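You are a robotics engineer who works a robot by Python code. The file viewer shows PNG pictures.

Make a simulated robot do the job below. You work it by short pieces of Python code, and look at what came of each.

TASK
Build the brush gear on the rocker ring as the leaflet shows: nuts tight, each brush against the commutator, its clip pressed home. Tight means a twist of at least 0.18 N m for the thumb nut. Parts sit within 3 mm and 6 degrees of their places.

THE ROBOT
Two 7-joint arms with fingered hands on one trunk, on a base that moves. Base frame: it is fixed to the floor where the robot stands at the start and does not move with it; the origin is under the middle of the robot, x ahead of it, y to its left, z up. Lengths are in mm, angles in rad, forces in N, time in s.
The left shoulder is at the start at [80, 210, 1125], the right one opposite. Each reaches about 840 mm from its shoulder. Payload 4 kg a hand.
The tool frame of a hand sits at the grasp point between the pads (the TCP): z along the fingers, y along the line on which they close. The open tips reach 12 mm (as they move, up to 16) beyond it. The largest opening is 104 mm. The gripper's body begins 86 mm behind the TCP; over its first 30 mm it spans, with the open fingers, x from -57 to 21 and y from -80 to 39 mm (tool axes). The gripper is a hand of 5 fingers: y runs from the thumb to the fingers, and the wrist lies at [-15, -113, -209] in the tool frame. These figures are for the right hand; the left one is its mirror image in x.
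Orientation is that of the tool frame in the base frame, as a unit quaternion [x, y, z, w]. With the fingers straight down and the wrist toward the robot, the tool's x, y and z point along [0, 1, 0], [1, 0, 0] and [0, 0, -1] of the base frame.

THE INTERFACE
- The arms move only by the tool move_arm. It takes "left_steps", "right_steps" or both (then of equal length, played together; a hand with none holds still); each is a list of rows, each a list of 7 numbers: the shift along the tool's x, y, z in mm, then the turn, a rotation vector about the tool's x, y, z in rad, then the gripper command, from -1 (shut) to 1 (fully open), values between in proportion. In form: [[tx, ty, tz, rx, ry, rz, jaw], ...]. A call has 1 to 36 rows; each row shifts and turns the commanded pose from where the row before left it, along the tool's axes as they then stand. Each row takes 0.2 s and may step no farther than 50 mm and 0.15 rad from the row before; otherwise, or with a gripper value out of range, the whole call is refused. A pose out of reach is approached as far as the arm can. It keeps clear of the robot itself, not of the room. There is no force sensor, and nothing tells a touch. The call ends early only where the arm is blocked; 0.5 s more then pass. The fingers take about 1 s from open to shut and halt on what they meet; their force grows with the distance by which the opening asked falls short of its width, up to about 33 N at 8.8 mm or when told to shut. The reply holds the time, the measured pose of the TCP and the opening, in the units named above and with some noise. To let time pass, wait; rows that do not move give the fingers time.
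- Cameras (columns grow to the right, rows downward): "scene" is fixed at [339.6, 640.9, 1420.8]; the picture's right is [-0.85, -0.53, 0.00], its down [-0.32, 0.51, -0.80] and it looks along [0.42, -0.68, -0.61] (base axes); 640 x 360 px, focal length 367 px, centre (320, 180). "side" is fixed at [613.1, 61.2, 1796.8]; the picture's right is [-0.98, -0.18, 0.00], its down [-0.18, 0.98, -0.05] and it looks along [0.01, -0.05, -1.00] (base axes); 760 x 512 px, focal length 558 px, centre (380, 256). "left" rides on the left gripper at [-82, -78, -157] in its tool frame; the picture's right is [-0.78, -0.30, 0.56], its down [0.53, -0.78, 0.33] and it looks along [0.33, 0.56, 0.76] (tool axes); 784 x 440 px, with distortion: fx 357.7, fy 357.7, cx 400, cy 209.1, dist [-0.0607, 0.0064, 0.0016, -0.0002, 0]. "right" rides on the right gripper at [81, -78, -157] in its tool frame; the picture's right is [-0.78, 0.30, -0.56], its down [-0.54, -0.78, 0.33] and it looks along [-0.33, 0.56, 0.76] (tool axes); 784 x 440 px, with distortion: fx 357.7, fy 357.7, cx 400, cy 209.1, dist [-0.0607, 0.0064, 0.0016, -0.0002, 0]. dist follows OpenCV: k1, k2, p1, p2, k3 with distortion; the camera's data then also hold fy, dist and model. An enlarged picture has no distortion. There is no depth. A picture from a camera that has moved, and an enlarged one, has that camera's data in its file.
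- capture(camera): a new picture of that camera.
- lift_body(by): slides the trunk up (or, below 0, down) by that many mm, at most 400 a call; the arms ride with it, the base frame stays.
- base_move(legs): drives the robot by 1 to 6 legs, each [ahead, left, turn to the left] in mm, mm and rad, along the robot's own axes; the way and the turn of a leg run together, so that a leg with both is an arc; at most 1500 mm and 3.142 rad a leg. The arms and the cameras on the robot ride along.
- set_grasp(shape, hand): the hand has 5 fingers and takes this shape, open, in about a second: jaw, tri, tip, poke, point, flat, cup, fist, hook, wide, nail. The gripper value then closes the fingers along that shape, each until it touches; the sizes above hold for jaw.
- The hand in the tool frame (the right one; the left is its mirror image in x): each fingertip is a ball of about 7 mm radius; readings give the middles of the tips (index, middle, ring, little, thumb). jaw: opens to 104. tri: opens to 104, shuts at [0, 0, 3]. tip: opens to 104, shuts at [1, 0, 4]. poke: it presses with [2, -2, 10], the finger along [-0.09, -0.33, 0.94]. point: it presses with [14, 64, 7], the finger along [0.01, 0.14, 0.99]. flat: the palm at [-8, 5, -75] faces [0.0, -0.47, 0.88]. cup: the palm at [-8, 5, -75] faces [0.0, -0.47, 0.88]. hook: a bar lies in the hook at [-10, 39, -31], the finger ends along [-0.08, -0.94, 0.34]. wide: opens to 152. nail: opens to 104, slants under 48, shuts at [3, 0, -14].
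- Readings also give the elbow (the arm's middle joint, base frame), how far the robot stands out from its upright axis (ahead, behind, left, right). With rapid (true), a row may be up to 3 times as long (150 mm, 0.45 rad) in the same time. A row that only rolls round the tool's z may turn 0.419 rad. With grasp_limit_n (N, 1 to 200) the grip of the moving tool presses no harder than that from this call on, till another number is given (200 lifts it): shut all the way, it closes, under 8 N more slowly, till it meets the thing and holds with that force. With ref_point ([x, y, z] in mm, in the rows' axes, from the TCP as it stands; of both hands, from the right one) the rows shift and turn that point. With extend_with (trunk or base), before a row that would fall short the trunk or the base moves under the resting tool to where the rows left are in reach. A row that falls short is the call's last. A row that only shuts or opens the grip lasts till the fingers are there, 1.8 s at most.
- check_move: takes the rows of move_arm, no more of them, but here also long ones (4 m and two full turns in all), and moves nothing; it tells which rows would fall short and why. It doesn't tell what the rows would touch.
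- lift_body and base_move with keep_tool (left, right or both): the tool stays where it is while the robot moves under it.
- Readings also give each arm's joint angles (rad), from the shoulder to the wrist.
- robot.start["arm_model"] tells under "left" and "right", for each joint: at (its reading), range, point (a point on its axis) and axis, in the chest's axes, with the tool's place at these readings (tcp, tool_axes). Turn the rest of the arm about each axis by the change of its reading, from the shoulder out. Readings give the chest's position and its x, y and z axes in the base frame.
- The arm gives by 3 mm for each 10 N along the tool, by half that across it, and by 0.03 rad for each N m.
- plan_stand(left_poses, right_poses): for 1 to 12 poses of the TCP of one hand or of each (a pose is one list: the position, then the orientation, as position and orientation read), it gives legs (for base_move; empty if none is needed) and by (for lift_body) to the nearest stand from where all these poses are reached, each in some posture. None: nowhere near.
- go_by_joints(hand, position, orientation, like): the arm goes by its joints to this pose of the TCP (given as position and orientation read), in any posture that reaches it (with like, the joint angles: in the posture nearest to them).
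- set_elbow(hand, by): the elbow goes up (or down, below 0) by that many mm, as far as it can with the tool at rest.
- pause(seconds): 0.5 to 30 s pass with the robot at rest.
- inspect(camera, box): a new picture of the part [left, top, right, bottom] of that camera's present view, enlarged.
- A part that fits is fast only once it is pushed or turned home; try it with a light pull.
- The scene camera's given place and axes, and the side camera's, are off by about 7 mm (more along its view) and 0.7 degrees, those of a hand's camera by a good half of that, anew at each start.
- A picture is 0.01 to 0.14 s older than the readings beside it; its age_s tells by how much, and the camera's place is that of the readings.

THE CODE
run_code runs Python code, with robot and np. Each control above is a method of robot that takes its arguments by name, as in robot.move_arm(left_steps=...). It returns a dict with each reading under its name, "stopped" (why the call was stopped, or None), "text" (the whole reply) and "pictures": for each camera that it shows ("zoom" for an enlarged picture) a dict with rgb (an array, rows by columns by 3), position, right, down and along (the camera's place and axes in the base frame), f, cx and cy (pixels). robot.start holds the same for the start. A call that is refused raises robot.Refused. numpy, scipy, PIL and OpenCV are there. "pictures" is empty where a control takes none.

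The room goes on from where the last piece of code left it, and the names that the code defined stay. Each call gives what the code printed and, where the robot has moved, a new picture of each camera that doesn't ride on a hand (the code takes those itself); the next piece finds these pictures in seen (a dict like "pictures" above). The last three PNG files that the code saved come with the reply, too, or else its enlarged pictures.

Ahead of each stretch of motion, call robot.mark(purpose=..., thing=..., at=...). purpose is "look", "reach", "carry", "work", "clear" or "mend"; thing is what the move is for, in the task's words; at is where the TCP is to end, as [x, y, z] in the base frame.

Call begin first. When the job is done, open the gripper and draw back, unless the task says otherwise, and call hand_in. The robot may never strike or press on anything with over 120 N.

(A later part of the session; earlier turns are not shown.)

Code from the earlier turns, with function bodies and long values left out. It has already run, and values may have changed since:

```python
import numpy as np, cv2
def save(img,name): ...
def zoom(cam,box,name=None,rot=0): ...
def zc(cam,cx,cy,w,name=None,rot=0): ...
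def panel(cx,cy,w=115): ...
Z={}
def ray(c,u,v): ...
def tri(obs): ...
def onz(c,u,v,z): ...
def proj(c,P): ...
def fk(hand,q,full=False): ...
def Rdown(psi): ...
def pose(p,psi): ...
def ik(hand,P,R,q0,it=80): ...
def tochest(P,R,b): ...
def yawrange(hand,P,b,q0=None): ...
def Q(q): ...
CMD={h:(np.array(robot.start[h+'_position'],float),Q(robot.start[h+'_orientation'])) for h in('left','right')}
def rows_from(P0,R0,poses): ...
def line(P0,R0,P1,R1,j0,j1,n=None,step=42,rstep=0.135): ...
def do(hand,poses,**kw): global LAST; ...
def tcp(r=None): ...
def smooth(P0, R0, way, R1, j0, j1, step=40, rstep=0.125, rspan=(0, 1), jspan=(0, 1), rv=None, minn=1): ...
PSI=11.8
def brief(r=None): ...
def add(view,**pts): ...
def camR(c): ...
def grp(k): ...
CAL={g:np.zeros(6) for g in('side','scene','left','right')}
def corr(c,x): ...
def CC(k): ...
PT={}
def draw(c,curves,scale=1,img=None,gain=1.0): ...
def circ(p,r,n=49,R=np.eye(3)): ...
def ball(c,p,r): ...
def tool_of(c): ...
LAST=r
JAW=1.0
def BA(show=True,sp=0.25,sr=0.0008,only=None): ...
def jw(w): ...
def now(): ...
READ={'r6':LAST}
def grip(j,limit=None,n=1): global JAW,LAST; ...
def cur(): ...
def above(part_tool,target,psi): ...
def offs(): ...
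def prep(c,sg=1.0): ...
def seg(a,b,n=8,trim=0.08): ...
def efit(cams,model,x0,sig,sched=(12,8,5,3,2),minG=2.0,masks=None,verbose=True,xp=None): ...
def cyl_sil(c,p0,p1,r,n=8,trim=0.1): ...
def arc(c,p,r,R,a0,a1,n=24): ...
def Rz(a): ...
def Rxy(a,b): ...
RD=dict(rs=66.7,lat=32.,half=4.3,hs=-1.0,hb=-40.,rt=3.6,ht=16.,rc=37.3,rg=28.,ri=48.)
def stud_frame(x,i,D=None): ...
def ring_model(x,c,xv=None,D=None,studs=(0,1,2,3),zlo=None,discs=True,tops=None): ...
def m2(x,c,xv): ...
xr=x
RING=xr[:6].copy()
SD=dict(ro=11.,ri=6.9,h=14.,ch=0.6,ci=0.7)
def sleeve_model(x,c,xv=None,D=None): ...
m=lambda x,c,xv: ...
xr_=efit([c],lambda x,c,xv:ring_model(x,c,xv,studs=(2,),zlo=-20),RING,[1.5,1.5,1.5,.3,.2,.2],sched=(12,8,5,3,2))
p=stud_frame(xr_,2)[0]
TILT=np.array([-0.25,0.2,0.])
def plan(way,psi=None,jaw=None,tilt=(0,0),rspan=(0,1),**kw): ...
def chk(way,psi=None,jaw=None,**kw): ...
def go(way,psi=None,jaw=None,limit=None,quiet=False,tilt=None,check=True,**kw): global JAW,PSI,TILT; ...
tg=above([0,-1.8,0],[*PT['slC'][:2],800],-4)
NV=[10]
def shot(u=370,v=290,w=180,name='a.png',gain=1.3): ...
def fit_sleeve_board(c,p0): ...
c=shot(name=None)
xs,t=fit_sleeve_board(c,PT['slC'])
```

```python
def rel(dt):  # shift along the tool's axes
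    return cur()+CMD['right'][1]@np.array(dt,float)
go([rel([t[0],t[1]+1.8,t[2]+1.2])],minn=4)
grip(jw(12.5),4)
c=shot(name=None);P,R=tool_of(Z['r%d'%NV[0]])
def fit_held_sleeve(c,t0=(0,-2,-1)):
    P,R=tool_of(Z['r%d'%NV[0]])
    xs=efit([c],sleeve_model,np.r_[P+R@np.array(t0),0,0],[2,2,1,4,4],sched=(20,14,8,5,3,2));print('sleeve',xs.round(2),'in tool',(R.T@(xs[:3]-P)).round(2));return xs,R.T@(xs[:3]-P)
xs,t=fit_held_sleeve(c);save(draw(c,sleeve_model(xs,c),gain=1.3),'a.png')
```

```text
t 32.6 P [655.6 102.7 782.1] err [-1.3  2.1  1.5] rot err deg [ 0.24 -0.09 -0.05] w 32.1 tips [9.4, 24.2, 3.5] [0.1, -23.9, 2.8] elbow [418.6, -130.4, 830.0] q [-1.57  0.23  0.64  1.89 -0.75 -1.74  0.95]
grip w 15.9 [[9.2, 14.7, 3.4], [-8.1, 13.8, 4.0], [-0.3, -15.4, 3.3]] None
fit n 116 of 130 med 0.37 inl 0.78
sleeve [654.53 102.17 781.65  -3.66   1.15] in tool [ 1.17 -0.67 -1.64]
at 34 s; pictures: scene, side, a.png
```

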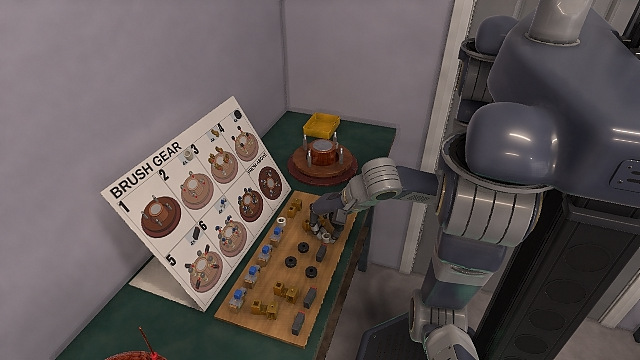

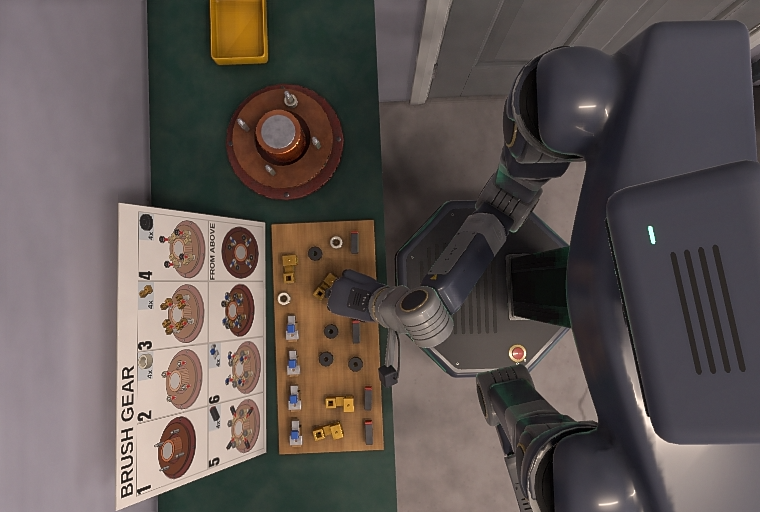

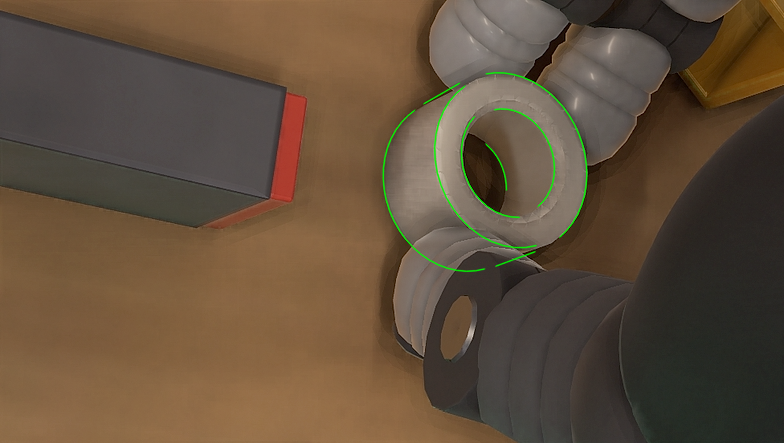

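```python
RING[:3]=[835.6,-174.2,831.2]
def stud(i,x=None): return stud_frame(RING if x is None else x,i)[0]
tg=above([0.5,-0.8,0],[*stud(0)[:2],865],-4)
robot.mark(purpose='carry',thing='second sleeve onto its stud',at=[tg[0],tg[1],812])
go([cur()+[0,0,55],(770,-30,882),tg+[0,0,18],tg],-4)
def ringshot(i,zlo=None,studs=None,discs=True):
    k='r%d_w'%(NV[0]);Z[k]=zc('right',340,270,380);cw=CC(k);return cw
c=shot(name=None);cw=ringshot(0)
save(np.vstack([draw(c,ring_model(RING,c),gain=1.3),draw(cw,ring_model(RING,cw),gain=1.3)]),'a.png')
xs,t=fit_held_sleeve(c,t)
```

```text
t 36.6 P [ 840.4 -107.8  866.7] err [-0.2  0.4  1.7] rot err deg [ 0.24 -0.09 -0.05] w 15.9 tips [9.2, 14.7, 3.4] [-1.4, -16.3, 2.2] elbow [521.9, -43.4, 870.4] q [-0.73  0.59  0.9   1.98 -0.47 -1.64 -0.16]
fit n 115 of 130 med 0.42 inl 0.83
sleeve [ 840.96 -105.66  868.23   -0.09    2.89] in tool [ 0.88 -0.34 -1.92]
at 37 s; pictures: scene, side, a.png
```

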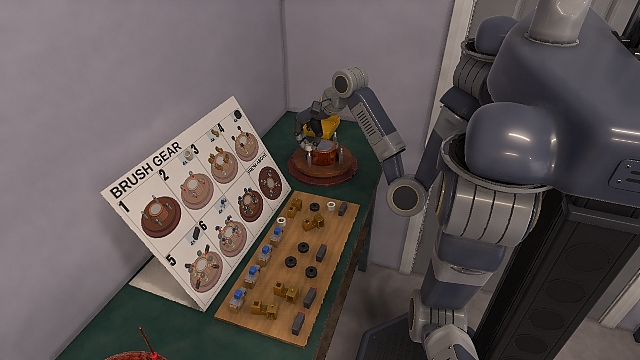

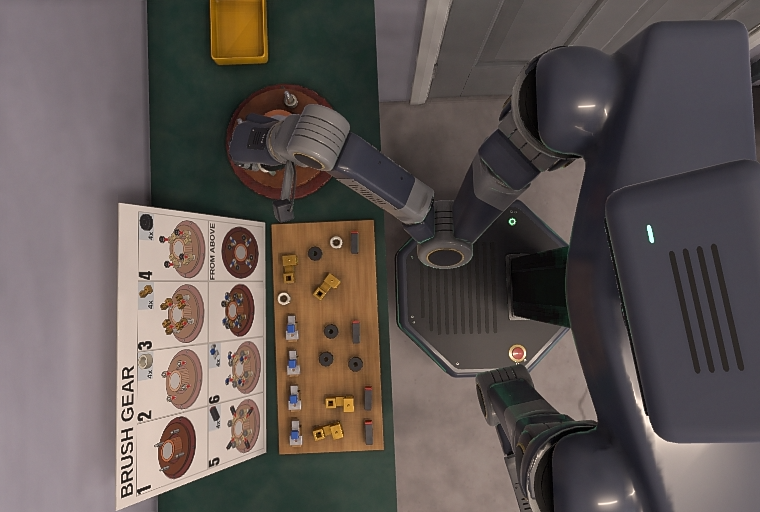

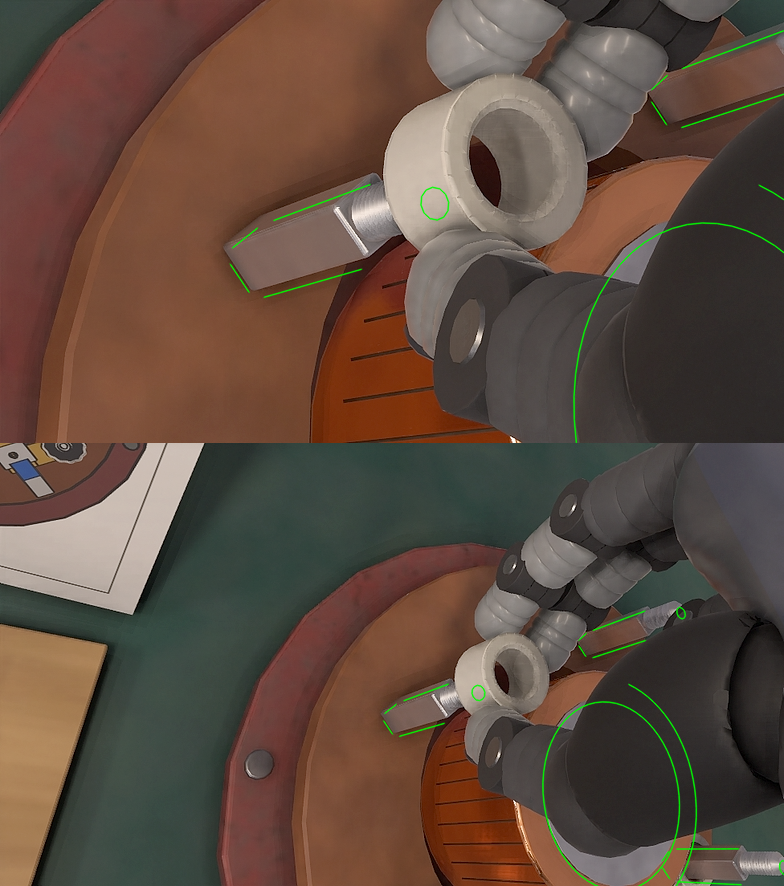

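```python
k0='r%d'%NV[0]
# hand mask (static part of the hand in the full picture), mapped into any enlarged view
HP=np.array([[425,335],[432,290],[462,262],[505,247],[478,200],[482,160],[510,145],[545,150],[640,220],[740,295],[784,290],[784,440],[520,440],[530,345],[490,362],[445,385],[425,375]],float)
FULL=Z['r3_full']
def undist(uv):
    K=np.array([[357.7,0,400],[0,357.7,209.1],[0,0,1]]);return cv2.undistortPoints(np.array(uv,float).reshape(-1,1,2),K,np.array(FULL['dist'],float)).reshape(-1,2)
HPn=undist(HP)
def handmask(c,extra=()):
    H,W=c['rgb'].shape[:2];m=np.zeros((H,W),np.uint8)
    cv2.fillPoly(m,[(HPn*c['f']+[c['cx'],c['cy']]).round().astype(np.int32)],1)
    k=[k for k in READ if Z.get(k) is not None and np.allclose(corr(Z[k],CAL['right'])['position'],c['position'],atol=0.3)]
    if k:
        P,R=tool_of(Z[k[-1]]);T=np.array(READ[k[-1]]['right_fingertips'])
        for i,base in((0,[6,45,-85]),(1,[-11,45,-85]),(4,[0,-45,-45])):
            if T[i][2]<-20: continue
            mid=T[i]+([0,14,-24] if i<4 else [0,-11,-14])
            for a,b in((T[i],mid),(mid,np.array(base,float))):
                for s in np.linspace(0,1,8):
                    q=P+R@(a+(b-a)*s);u,v=proj(c,q)[0];cv2.circle(m,(int(u),int(v)),int((8.3 if(a is T[i] and s==0) else 9.5)*c['f']/((q-c['position'])@c['along'])),1,-1)
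    for q,r in extra:
        u,v=proj(c,q)[0];cv2.circle(m,(int(u),int(v)),int(r*c['f']/((q-c['position'])@c['along'])),1,-1)
    return m>0
RD.update(Ro=92.,rb=102.,ab=0.,zb=-63.5,rbolt=4.2)
for b in('b1','b2'):
    d=PT[b]-RING[:3];print(np.hypot(*d[:2]),np.degrees(np.arctan2(d[1],d[0])),d[2])
def rim_model(x,c,xv=None,D=None):
    D=D or RD;R0=Rxy(x[4],x[5]);C=np.array(x[:3]);R=R0@Rz(x[3]+D['ab'])
    return [circ(C+R0@[0,0,D['hb']],D['Ro'],120,R0)]+[circ(C+R@Rz(90*i)@[D['rb'],0,D['zb']],D['rbolt'],13,R0) for i in range(4)]
RD.update(ab=16.3,rb=101.)
save(np.vstack([draw(CC(k),rim_model(xx,CC(k)),gain=1.3) for k,xx in(('r8_w',xr[:6]),(k0+'_w',RING))]),'a.png')
mm=handmask(cw);im=cw['rgb'].copy();im[mm]=im[mm]//2+60;save(im,'b.png')
```

```text
102.05217206307991 102.88528227290574 -62.784395813384776
100.95014364233396 -168.16069120492483 -61.59155699433484
at 37 s; pictures: a.png, b.png
```

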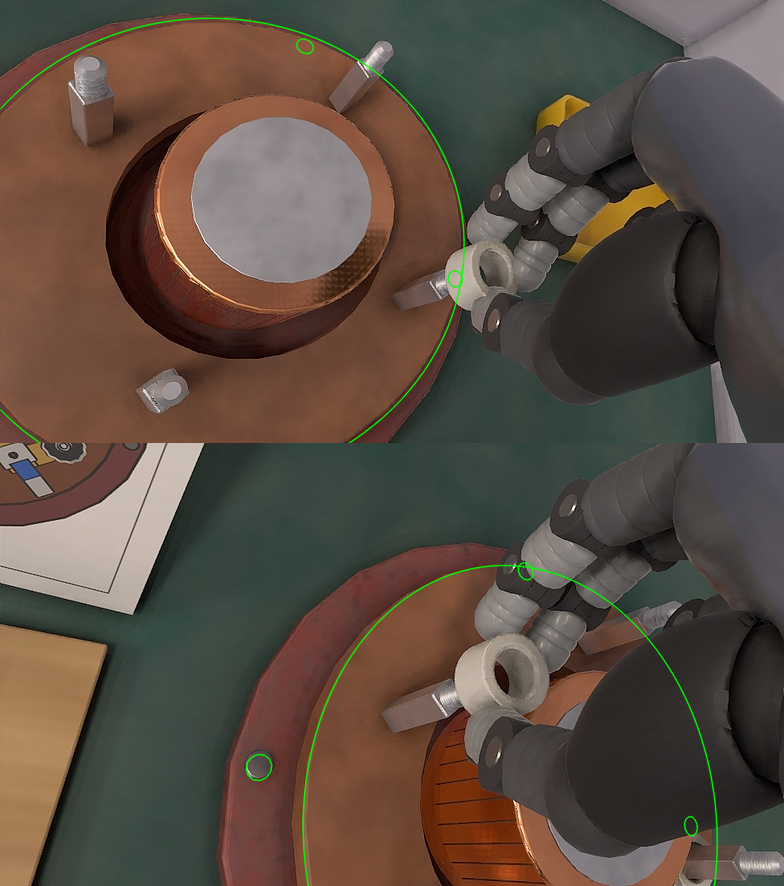

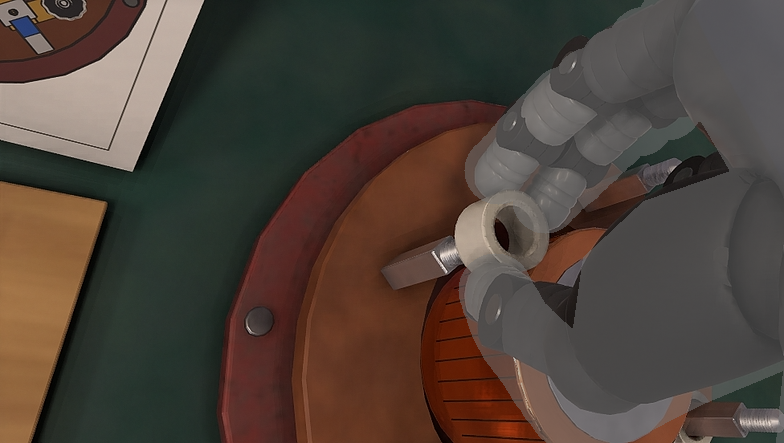

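```python
def fit_ring(cams,extra=(),x0=None,model=None,sched=(10,7,5,3,2),**kw):
    x0=RING if x0 is None else x0
    m=model or (lambda x,c,xv:ring_model(x,c,xv,**kw))
    x=efit(cams,m,x0,[1.2,1.2,1.0,.2,.15,.15],sched=sched,masks=[handmask(c,extra) for c in cams],xp=RING);print('ring',x.round(2));return x
sc=xs[:3]-[0,0,6]
xr_=fit_ring([cw],[(sc,13.5)],sched=(6,4,3,2))
xr_=fit_ring([cw,c],[(sc,13.5)],x0=xr_,sched=(4,3,2))
save(np.vstack([draw(k,ring_model(xr_,k)+sleeve_model(xs,k),gain=1.3) for k in(c,cw)]),'a.png')
mid=xs[:3]-Rxy(*xs[3:5])[:,2]*10;d=stud(0,xr_)-mid;print(d)
```

```text
fit n 93 of 278 med 0.24 inl 0.92
ring [ 836.69 -173.31  831.47   86.38    0.01    0.01]
fit n 144 of 556 med 0.25 inl 0.94
ring [ 836.62 -173.25  831.62   86.39    0.04    0.01]
[  0.36371032  -1.01153518 -26.58456132]
at 37 s; pictures: a.png
```

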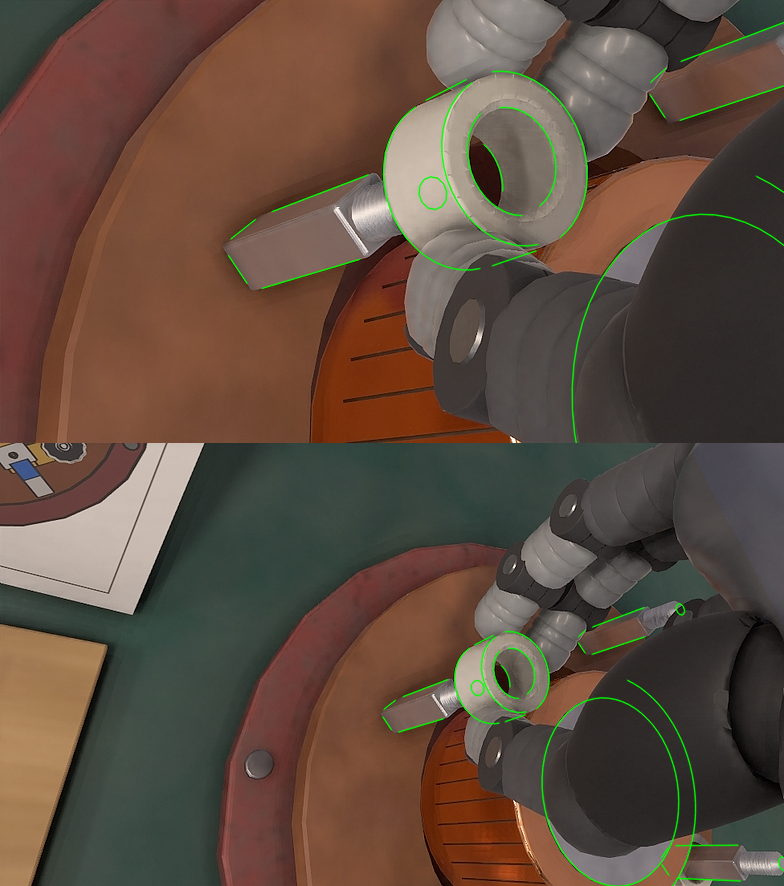

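```python
p=cur()+[d[0],d[1],0];z0=cur()[2]
go([p+[0,0,-4],[p[0],p[1],807.5]],minn=9)
c=shot(name=None);cw=ringshot(0);xs,t=fit_held_sleeve(c,t)
xr_=fit_ring([cw],[(xs[:3]-[0,0,6],13.5)],zlo=-20)
save(np.vstack([draw(k,ring_model(xr_,k,zlo=-20)+sleeve_model(xs,k),gain=1.3) for k in(c,cw)]),'a.png');print(stud(0,xr_)-xs[:3],LAST['right_fingertips'])
```

```text
t 38.8 P [ 840.1 -107.2  808.2] err [-0.8  2.   0.7] rot err deg [ 0.24 -0.09 -0.05] w 14.6 tips [9.2, 14.7, 3.4] [0.0, -15.4, 2.0] elbow [482.3, -79.2, 842.8] q [-0.82  0.4   0.97  1.92 -0.35 -1.47 -0.04]
fit n 83 of 130 med 0.37 inl 0.76
sleeve [ 839.84 -106.85  807.64    0.6     3.16] in tool [ 1.33 -0.43 -1.46]
fit n 15 of 238 med 0.19 inl 0.93
ring [ 836.02 -173.8   831.12   86.37    0.     -0.  ]
[ 0.39658456 -0.39049581 23.48134011] [[9.2, 14.7, 3.4], [-8.7, 13.5, 3.1], [-25.1, -5.8, -62.1], [-35.7, -6.8, -67.6], [0.0, -15.4, 2.0]]
at 39 s; pictures: scene, side, a.png
```

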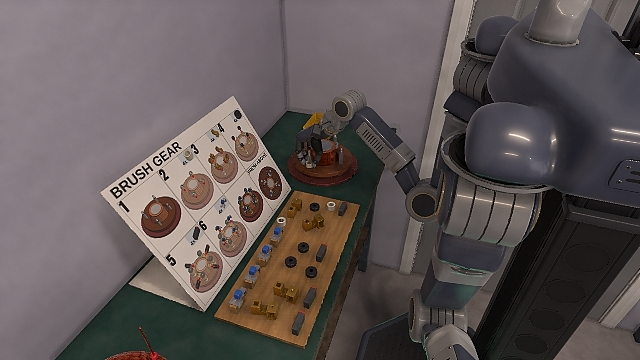

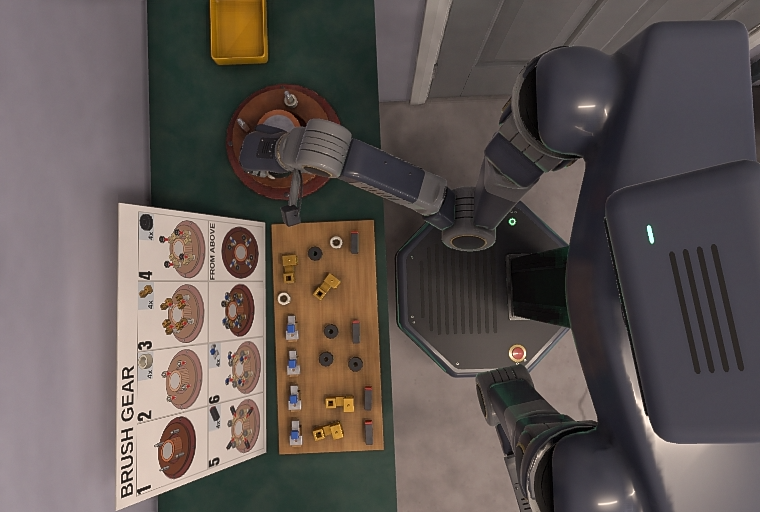

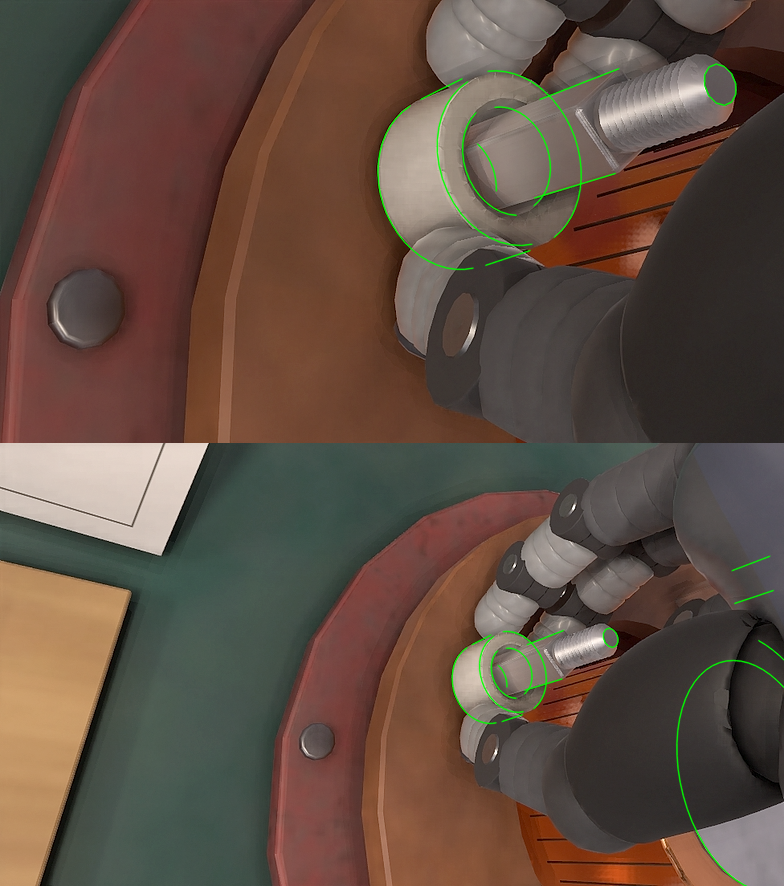

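```python
def pick_sleeve(name,psi,way,label):
    global t,xs,c
    tg=above([0,-1.0,0],[*PT[name][:2],801],psi)
    robot.mark(purpose='reach',thing=label,at=[tg[0],tg[1],781])
    go(way+[tg+[0,0,45],tg],psi,jw(31),jspan=(0,0.1),rspan=(0.25,0.9))
    c=shot(name=None);xs,t=fit_sleeve_board(c,PT[name]);save(draw(c,sleeve_model(xs,c),gain=1.3),'a.png')
robot.mark(purpose='clear',thing='second sleeve',at=list(cur()+[0,0,70]))
grip(jw(31),200)
pick_sleeve('slD',20,[cur()+[0,0,85],(790,20,880)],'third sleeve')
zc('scene',285,215,90,'b.png');
```

```text
grip w 31.8 [[8.6, 22.8, 4.3], [-8.6, 23.8, 4.5], [0.9, -23.3, 2.9]] None
t 43.0 P [781.  115.7 802.7] err [0.5 1.  1.7] rot err deg [ 0.03 -0.16 -0.21] w 31.9 tips [8.6, 22.8, 4.3] [0.9, -23.3, 2.9] elbow [453.6, -55.9, 850.4] q [-1.15  0.47  0.73  1.74 -0.45 -1.43  0.14]
fit n 124 of 130 med 0.48 inl 0.81
sleeve [778.36 114.   782.34  -0.04  -0.14] in tool [-0.4  -1.4  20.38]
at 43 s; pictures: scene, side, a.png, b.png
```

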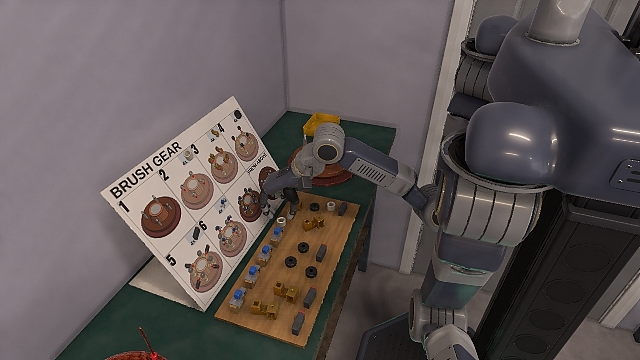

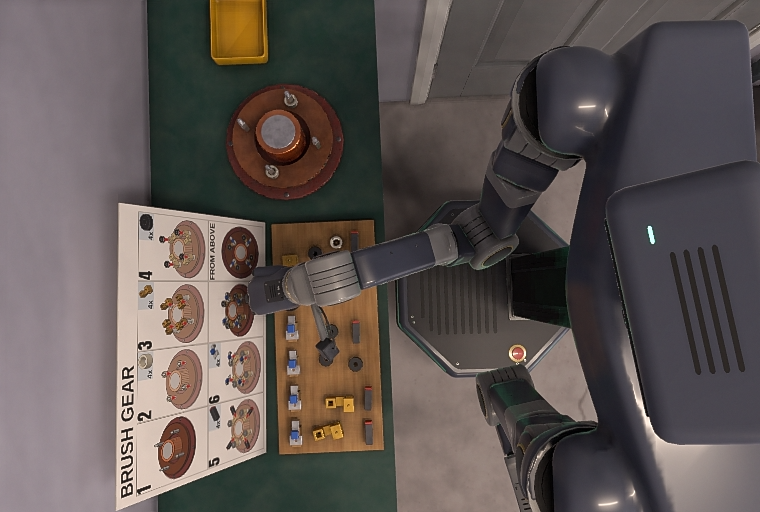

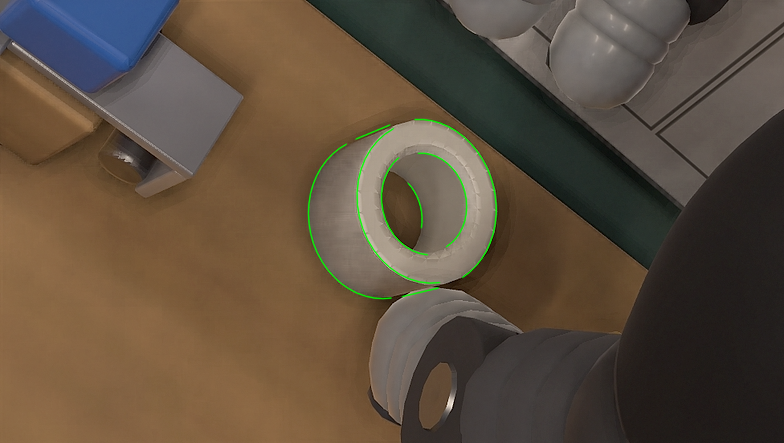

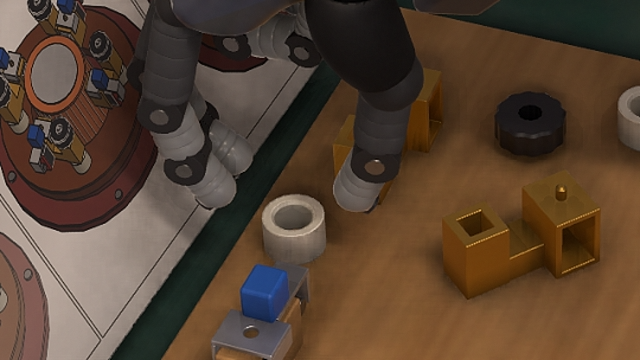

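```python
Z['r_clipA']=zc('right',260,190,200);save(draw(CC('r_clipA'),[],gain=1.3),'b.png')
def take_sleeve(i,psi,way,label):
    global t,xs,c,cw,xr_,d
    go([rel([t[0]-0.3,t[1]+1.0,t[2]+1.0])],minn=4)
    grip(jw(12.5),4)
    c=shot(name=None);xs,t=fit_held_sleeve(c,(0.5,-0.7,-1.5))
    assert 11<LAST['right_width']<20
    tg=above([t[0],t[1],0],[*stud(i)[:2],864],psi)
    robot.mark(purpose='carry',thing=label+' onto its stud',at=[tg[0],tg[1],808])
    go([cur()+[0,0,60]]+way+[tg+[0,0,20],tg],psi,rspan=(0.2,0.9))
    c=shot(name=None);cw=ringshot(i);xs,t=fit_held_sleeve(c,t)
    sc=xs[:3]-[0,0,6]
    xr_=fit_ring([cw],[(sc,13.5)],sched=(8,6,4,3,2));xr_=fit_ring([cw,c],[(sc,13.5)],x0=xr_,sched=(4,3,2))
    save(np.vstack([draw(k,ring_model(xr_,k)+sleeve_model(xs,k),gain=1.3) for k in(c,cw)]),'a.png')
    d=stud(i,xr_)-(xs[:3]-Rxy(*xs[3:5])[:,2]*10);print('d',d)
take_sleeve(1,80,[(810,-40,885)],'third sleeve')
```

```text
t 44.2 P [779.8 114.3 781.9] err [-0.6  0.4  2.3] rot err deg [ 0.03 -0.16 -0.21] w 31.9 tips [8.6, 22.8, 4.3] [0.9, -23.3, 2.9] elbow [445.1, -66.8, 846.1] q [-1.16  0.42  0.74  1.72 -0.43 -1.38  0.18]
grip w 15.9 [[8.7, 13.6, 3.8], [-8.9, 14.0, 4.2], [-0.2, -16.9, 3.1]] None
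fit n 111 of 130 med 0.4 inl 0.78
sleeve [778.95 114.53 782.62  -1.48   1.12] in tool [ 0.12 -1.16 -1.11]
t 49.0 P [ 901.4 -175.4  862.8] err [-1.1  1.9 -1.2] rot err deg [ 0.34 -0.03 -0.1 ] w 15.9 tips [8.7, 13.6, 3.8] [-0.2, -16.9, 3.1] elbow [644.4, -237.7, 912.7] q [ 0.49  0.86 -0.06  1.21  0.78 -1.98 -1.28]
fit n 114 of 130 med 0.36 inl 0.82
sleeve [ 900.46 -177.33  863.23   -2.09   -1.05] in tool [ 0.02 -0.98 -1.35]
fit n 152 of 244 med 0.26 inl 0.93
ring [ 836.9  -173.95  830.67   86.41   -0.02    0.02]
fit n 204 of 488 med 0.27 inl 0.92
ring [ 836.93 -174.    830.73   86.43   -0.01    0.07]
d [  2.85762499  -0.46151463 -22.58524425]
at 49 s; pictures: scene, side, b.png, a.png
```

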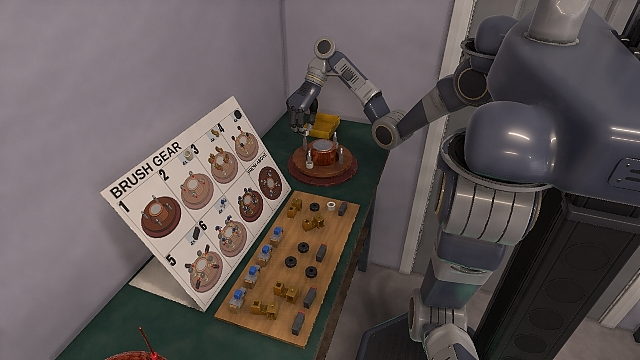

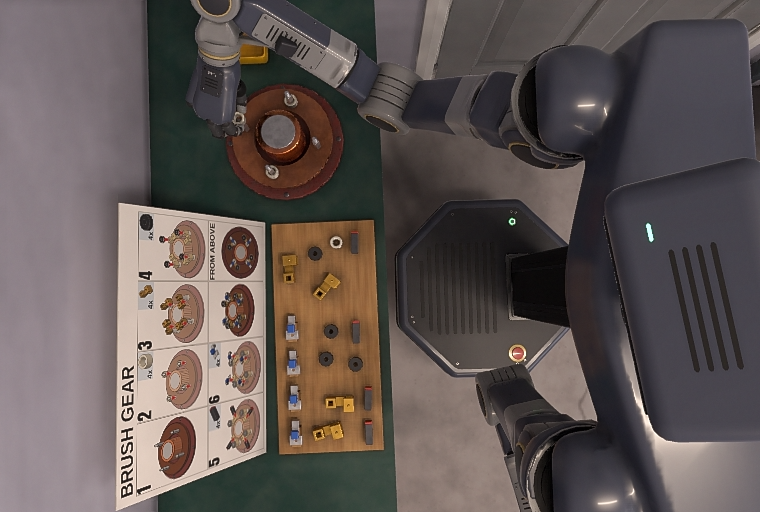

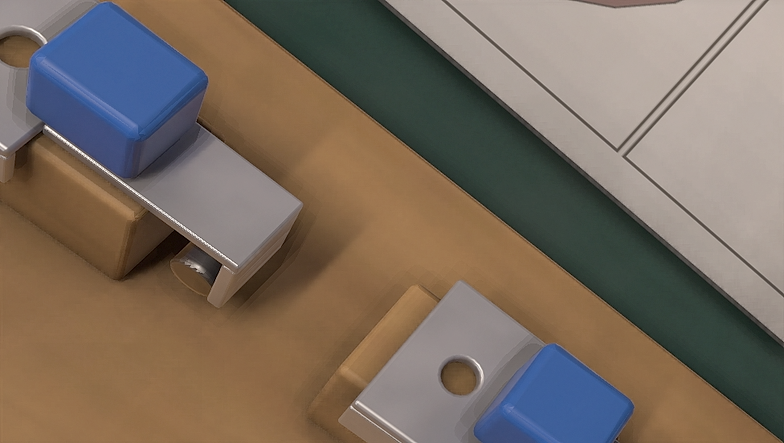

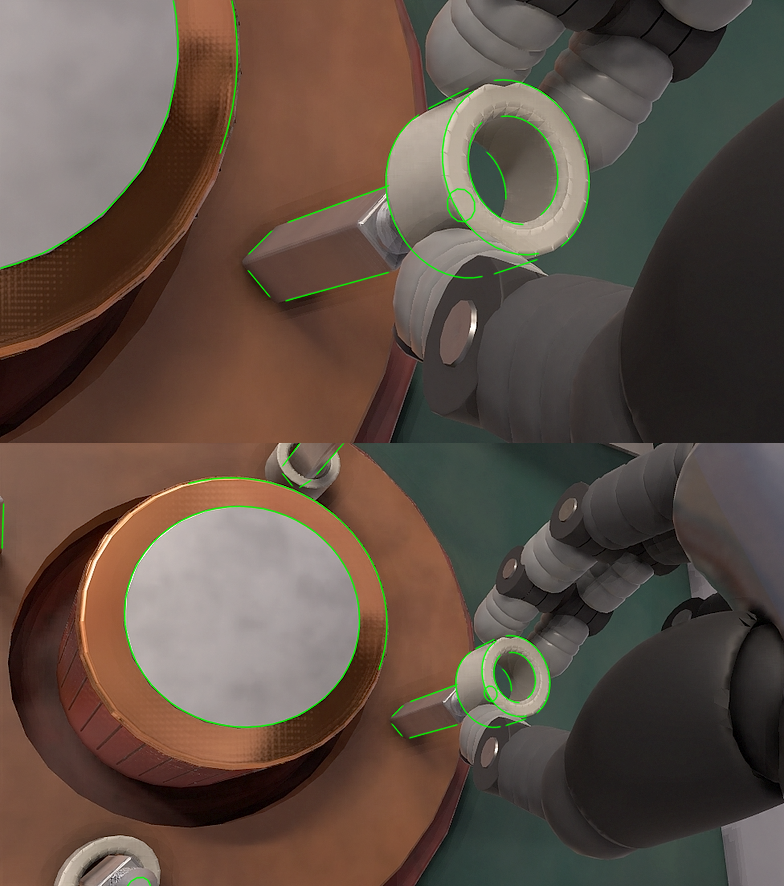

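```python
def lower_sleeve(i):
    global c,cw,xs,t
    p=cur()+[d[0],d[1],0];dz=(stud(i,xr_)[2]+RD['hb']+2.0)-(xs[2]-SD['h'])
    ps=[p+[0,0,-1],p+[0,0,-4],p+[0,0,-10],p+[0,0,-17],p+[0,0,-23],p+[0,0,-30],p+[0,0,-41],p+[0,0,dz+4],p+[0,0,dz]]
    do('right',[(q,CMD['right'][1],JAW) for q in ps]);brief()
    c=shot(name=None);xs,t=fit_held_sleeve(c,t);save(draw(c,ring_model(xr_,c,zlo=-20,discs=False)+sleeve_model(xs,c),gain=1.3),'b.png')
    return abs(t[2]+1.3)<2.5 and xs[2]<810
if lower_sleeve(1):
    robot.mark(purpose='clear',thing='third sleeve',at=list(cur()+[0,0,70]))
    grip(jw(31),200)
    pick_sleeve('slA',100,[cur()+[0,0,85],(780,-70,885)],'fourth sleeve')
```

```text
t 51.2 P [ 903.6 -176.4  808.7] err [-1.7  1.3  1.4] rot err deg [ 0.34 -0.03  0.02] w 14.9 tips [8.5, 13.0, 4.7] [-0.2, -16.9, 3.1] elbow [628.3, -238.2, 896.9] q [ 0.5   0.78 -0.08  1.14  0.74 -1.87 -1.38]
fit n 87 of 130 med 0.5 inl 0.7
sleeve [ 902.1  -179.26  809.47   -0.4    -2.4 ] in tool [-0.11 -1.65 -1.09]
grip w 30.8 [[9.4, 23.5, 4.1], [-8.9, 22.4, 4.0], [-0.2, -23.8, 2.6]] None
t 55.6 P [700.8  -1.1 802.9] err [-3.3  0.7  1.9] rot err deg [ 0.35 -0.08 -0.02] w 30.9 tips [9.4, 23.5, 4.1] [-0.2, -23.8, 2.6] elbow [531.0, -263.2, 853.8] q [ 0.83  0.46 -1.05  1.88  1.04 -1.73 -0.94]
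fit n 120 of 130 med 0.52 inl 0.77
sleeve [705.1   -4.41 781.9    0.11  -0.12] in tool [-4.14 -4.21 20.91]
at 56 s; pictures: scene, side, b.png, a.png
```

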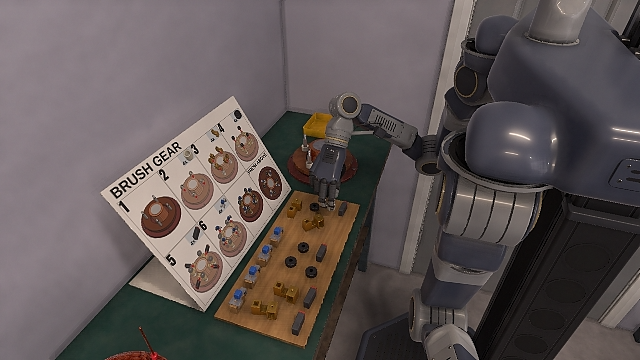

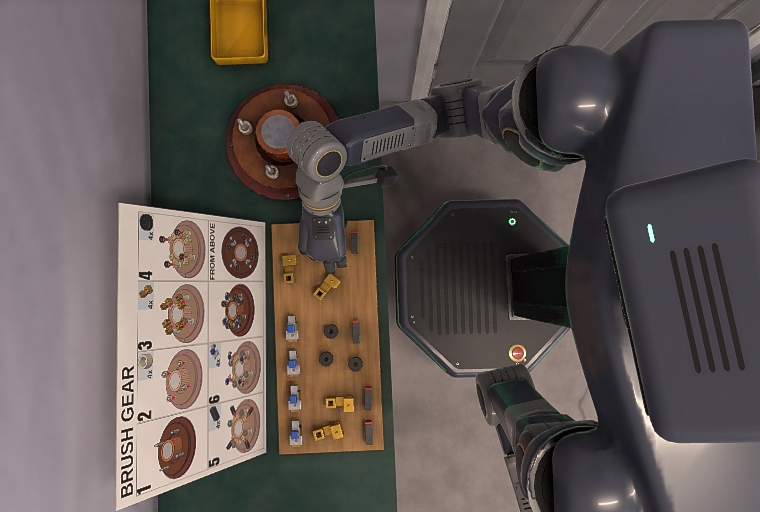

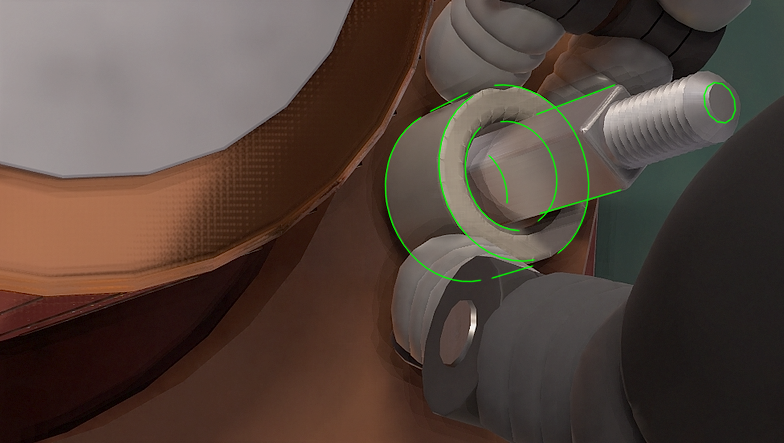

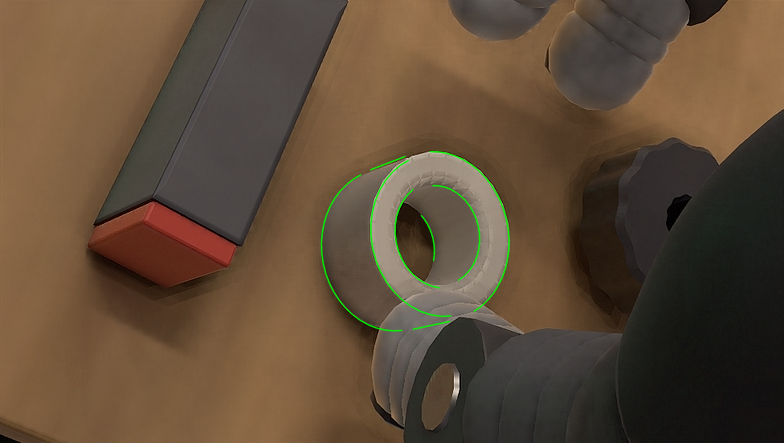

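```python
def take_sleeve(i,psi,way,label):
    global t,xs,c,cw,xr_,d
    go([rel([t[0]-0.3,t[1]+1.0,8]),rel([t[0]-0.3,t[1]+1.0,t[2]+1.0])],minn=5)
    grip(jw(12.5),4)
    c=shot(name=None);xs,t=fit_held_sleeve(c,(0.5,-0.7,-1.5))
    assert 11<LAST['right_width']<20
    tg=above([t[0],t[1],0],[*stud(i)[:2],865],psi)
    robot.mark(purpose='carry',thing=label+' onto its stud',at=[tg[0],tg[1],808])
    go([cur()+[0,0,60]]+way+[tg+[0,0,20],tg],psi,rspan=(0.2,0.9))
    c=shot(name=None);cw=ringshot(i);xs,t=fit_held_sleeve(c,t)
    sc=xs[:3]-[0,0,6]
    xr_=fit_ring([cw],[(sc,13.5)],sched=(8,6,4,3,2));xr_=fit_ring([cw,c],[(sc,13.5)],x0=xr_,sched=(4,3,2))
    save(np.vstack([draw(k,ring_model(xr_,k)+sleeve_model(xs,k),gain=1.3) for k in(c,cw)]),'a.png')
    d=stud(i,xr_)-(xs[:3]-Rxy(*xs[3:5])[:,2]*10);print('d',d)
Z['r_brA']=zc('right',300,250,200);Z['r_hB']=zc('right',440,150,200);save(draw(CC('r_brA'),[],gain=1.4),'b.png')
RING[:3]=[836.2,-174,831.1]
take_sleeve(3,90,[(730,-80,875)],'fourth sleeve')
```

```text
t 56.9 P [707.8  -2.4 780.2] err [-1.3  1.8  1.1] rot err deg [ 0.35 -0.08 -0.13] w 30.9 tips [9.4, 23.5, 4.1] [-0.2, -23.8, 2.6] elbow [520.6, -259.8, 847.4] q [ 0.85  0.42 -1.07  1.82  1.01 -1.7  -1.01]
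grip w 16.8 [[8.6, 16.1, 3.5], [-9.0, 15.0, 3.2], [-0.3, -15.9, 2.7]] None
fit n 120 of 130 med 0.49 inl 0.84
sleeve [704.95  -3.16 781.61  -1.79  -1.71] in tool [ 2.33 -0.08 -2.25]
t 60.1 P [ 768.9 -168.7  865.2] err [-3.1  1.   0.2] rot err deg [0.46 0.11 0.11] w 14.9 tips [9.8, 15.2, 4.8] [2.0, -16.3, 2.4] elbow [540.4, -385.2, 934.3] q [ 1.25  0.9  -1.1   1.71  1.51 -1.74 -1.04]
fit n 120 of 130 med 0.45 inl 0.78
sleeve [ 766.09 -169.62  868.01   -1.9    -1.87] in tool [ 3.27 -0.75 -2.41]
fit n 75 of 278 med 0.26 inl 0.92
ring [ 836.5  -174.06  831.78   86.33   -0.     -0.02]
fit n 121 of 556 med 0.29 inl 0.89
ring [ 836.67 -173.96  831.8    86.35    0.      0.  ]
d [  3.68420395   0.23493459 -26.22352768]
at 60 s; pictures: scene, side, b.png, a.png
```

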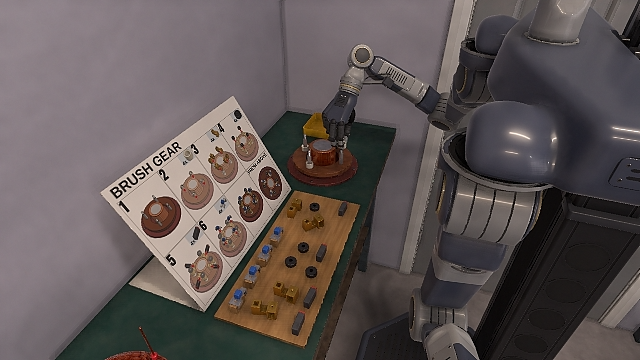

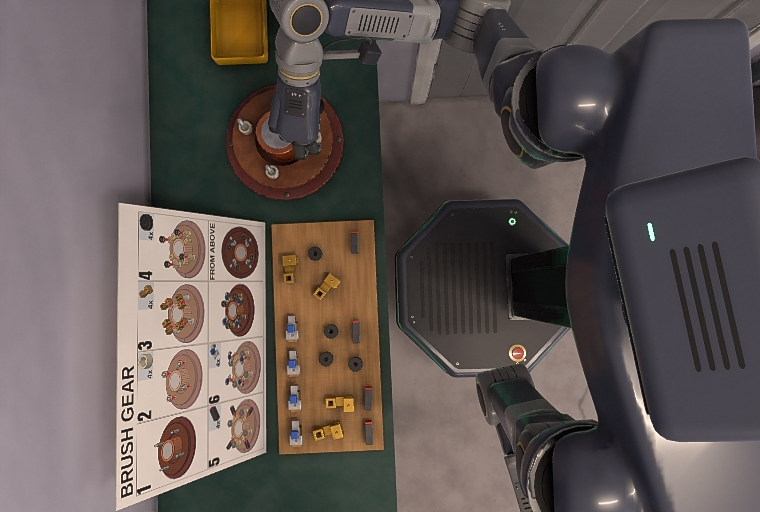

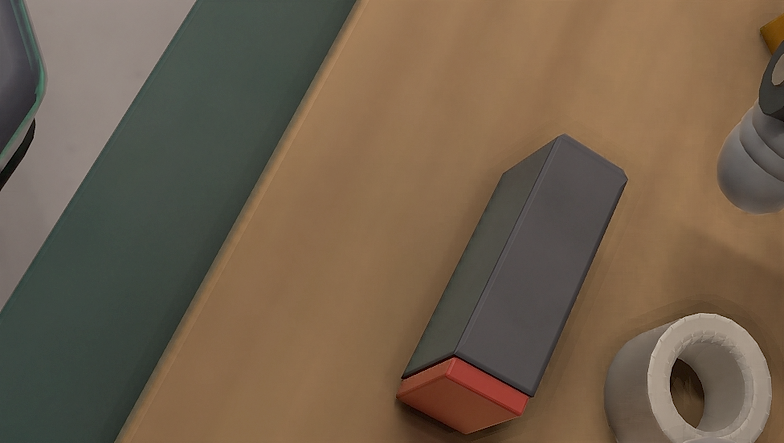

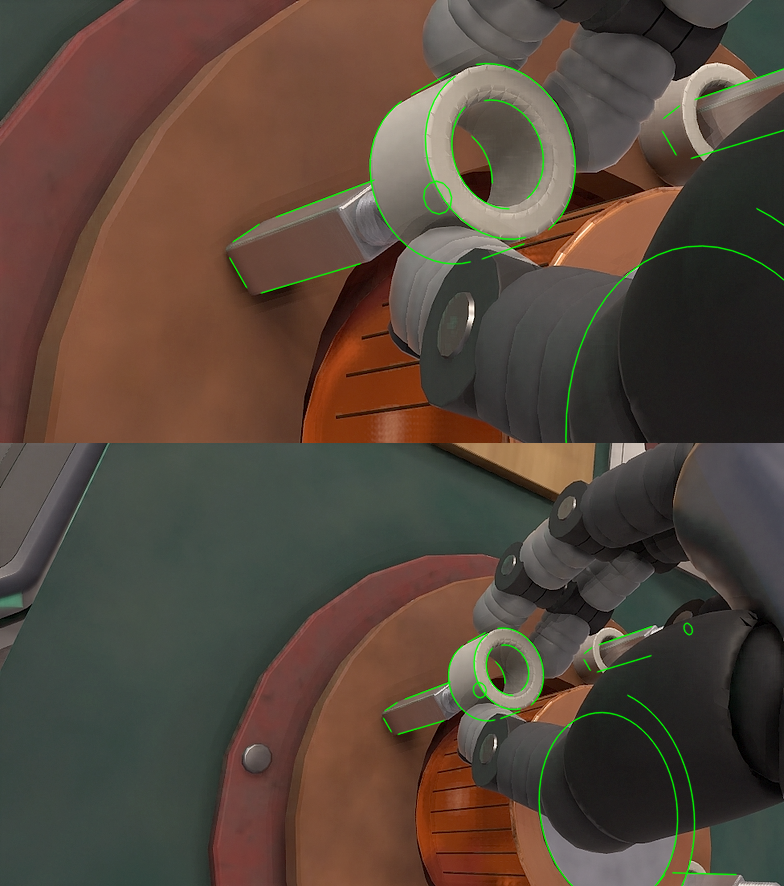

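```python
E0=np.array([-1.2,1.5,1.3])
d=d+0.7*(offs()-E0);print(d)
ok=lower_sleeve(3);print(ok)
HD=dict(b=8.9,hb=25.,hole=5.0,lat=31.8,xi=15.5,xo=9.,w=9.5,hbox=25.,pin=-3.5,hp=4.,ha=11.,wa=8.)
# holder frame: origin at the top centre of the square hole, x outward along the brush, y from the box to the block (box at -lat), z up
def box_edges(c,p,R,lo,hi,pv=None,Rv=None,skip=(),n=8,ch=0.0):
    pv=p if pv is None else pv;Rv=R if Rv is None else Rv
    d=Rv.T@(c['position']-pv);out=[];B=np.array([lo,hi],float)
    vis={(a,s):(d[a]<lo[a]-2 if s==0 else d[a]>hi[a]+2) for a in range(3) for s in(0,1)}
    return vis,B
def box_model(c,p,R,lo,hi,pv,Rv,lo_v,hi_v,skip=(),n=8,ch=0.25,inner=True):
    d=Rv.T@(c['position']-pv);out=[];B=np.array([lo,hi],float)
    vis={(a,s):(d[a]<lo_v[a]-4 if s==0 else d[a]>hi_v[a]+4) for a in range(3) for s in(0,1)}
    for ax in range(3):
        a,b=[k for k in range(3) if k!=ax]
        for sa in(0,1):
            for sb in(0,1):
                nv=int(vis[a,sa])+int(vis[b,sb])
                if nv==0 or (nv==2 and not inner):continue
                if any((a,sa) in s and (b,sb) in s for s in skip):continue
                q0=np.zeros(3);q0[a]=B[sa,a]+(ch if sa==0 else -ch)*0.5;q0[b]=B[sb,b]+(ch if sb==0 else -ch)*0.5;q1=q0.copy();q0[ax]=lo[ax];q1[ax]=hi[ax]
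                out.append(seg(p+R@q0,p+R@q1,n,0.12))
    return out
def hpose(x): return np.array(x[:3]),Rxy(x[4],x[5])@Rz(x[3])
def holder_model(x,c,xv=None,D=None,inner=True):
    D=D or HD;p,R=hpose(x);pv,Rv=hpose(x if xv is None else xv)
    bl=lambda D:([-D['b'],-D['b'],-D['hb']],[D['b'],D['b'],0])
    bx=lambda D:([-D['xi'],-D['lat']-D['w'],-D['hb']],[D['xo'],-D['lat']+D['w'],D['hbox']-D['hb']])
    out=box_model(c,p,R,*bl(D),pv,Rv,*bl(HD),skip=[((1,0),(2,0))],inner=inner)+box_model(c,p,R,*bx(D),pv,Rv,*bx(HD),skip=[((1,1),(2,0))],inner=inner)
    h=D['hole'];cs=[[h,h,0],[h,-h,0],[-h,-h,0],[-h,h,0]]
    out+=[seg(p+R@cs[i],p+R@cs[(i+1)%4],6,0.15) for i in range(4)]
    return out
def holder_x(n):
    v=PT['pin'+n]-PT['sq'+n];yaw=np.degrees(np.arctan2(v[1],v[0]))+90+6.3
    return np.r_[PT['sq'+n],yaw,0,0]
for n in 'ABCD':print(n,holder_x(n).round(1))
ims=[draw(CC(k),holder_model(holder_x('A'),CC(k))+holder_model(holder_x('B'),CC(k)),gain=1.3) for k in('r3_b','r2_a','r6_a','r_hB')]
save(np.vstack([np.hstack(ims[:2]),np.hstack(ims[2:])]),'a.png')
```

```text
[  2.38224237  -0.10325467 -26.99352768]
t 62.4 P [ 773.8 -169.6  805.9] err [-0.5  0.2  1.3] rot err deg [0.23 0.11 0.23] w 14.5 tips [9.8, 15.2, 4.8] [0.2, -15.8, 3.3] elbow [519.9, -368.1, 906.7] q [ 1.29  0.78 -1.19  1.64  1.39 -1.67 -1.18]
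fit n 93 of 130 med 0.5 inl 0.73
sleeve [ 769.99 -170.    805.71   -1.44   -2.17] in tool [ 3.86 -1.18 -2.2 ]
True
A [775.9  76.3 792.8  14.4   0.    0. ]
B [715.6  92.9 793.  -27.1   0.    0. ]
C [660.9 280.8 792.7 -79.2   0.    0. ]
D [671.8 338.7 792.3 -64.3   0.    0. ]
at 62 s; pictures: scene, side, b.png, a.png
```

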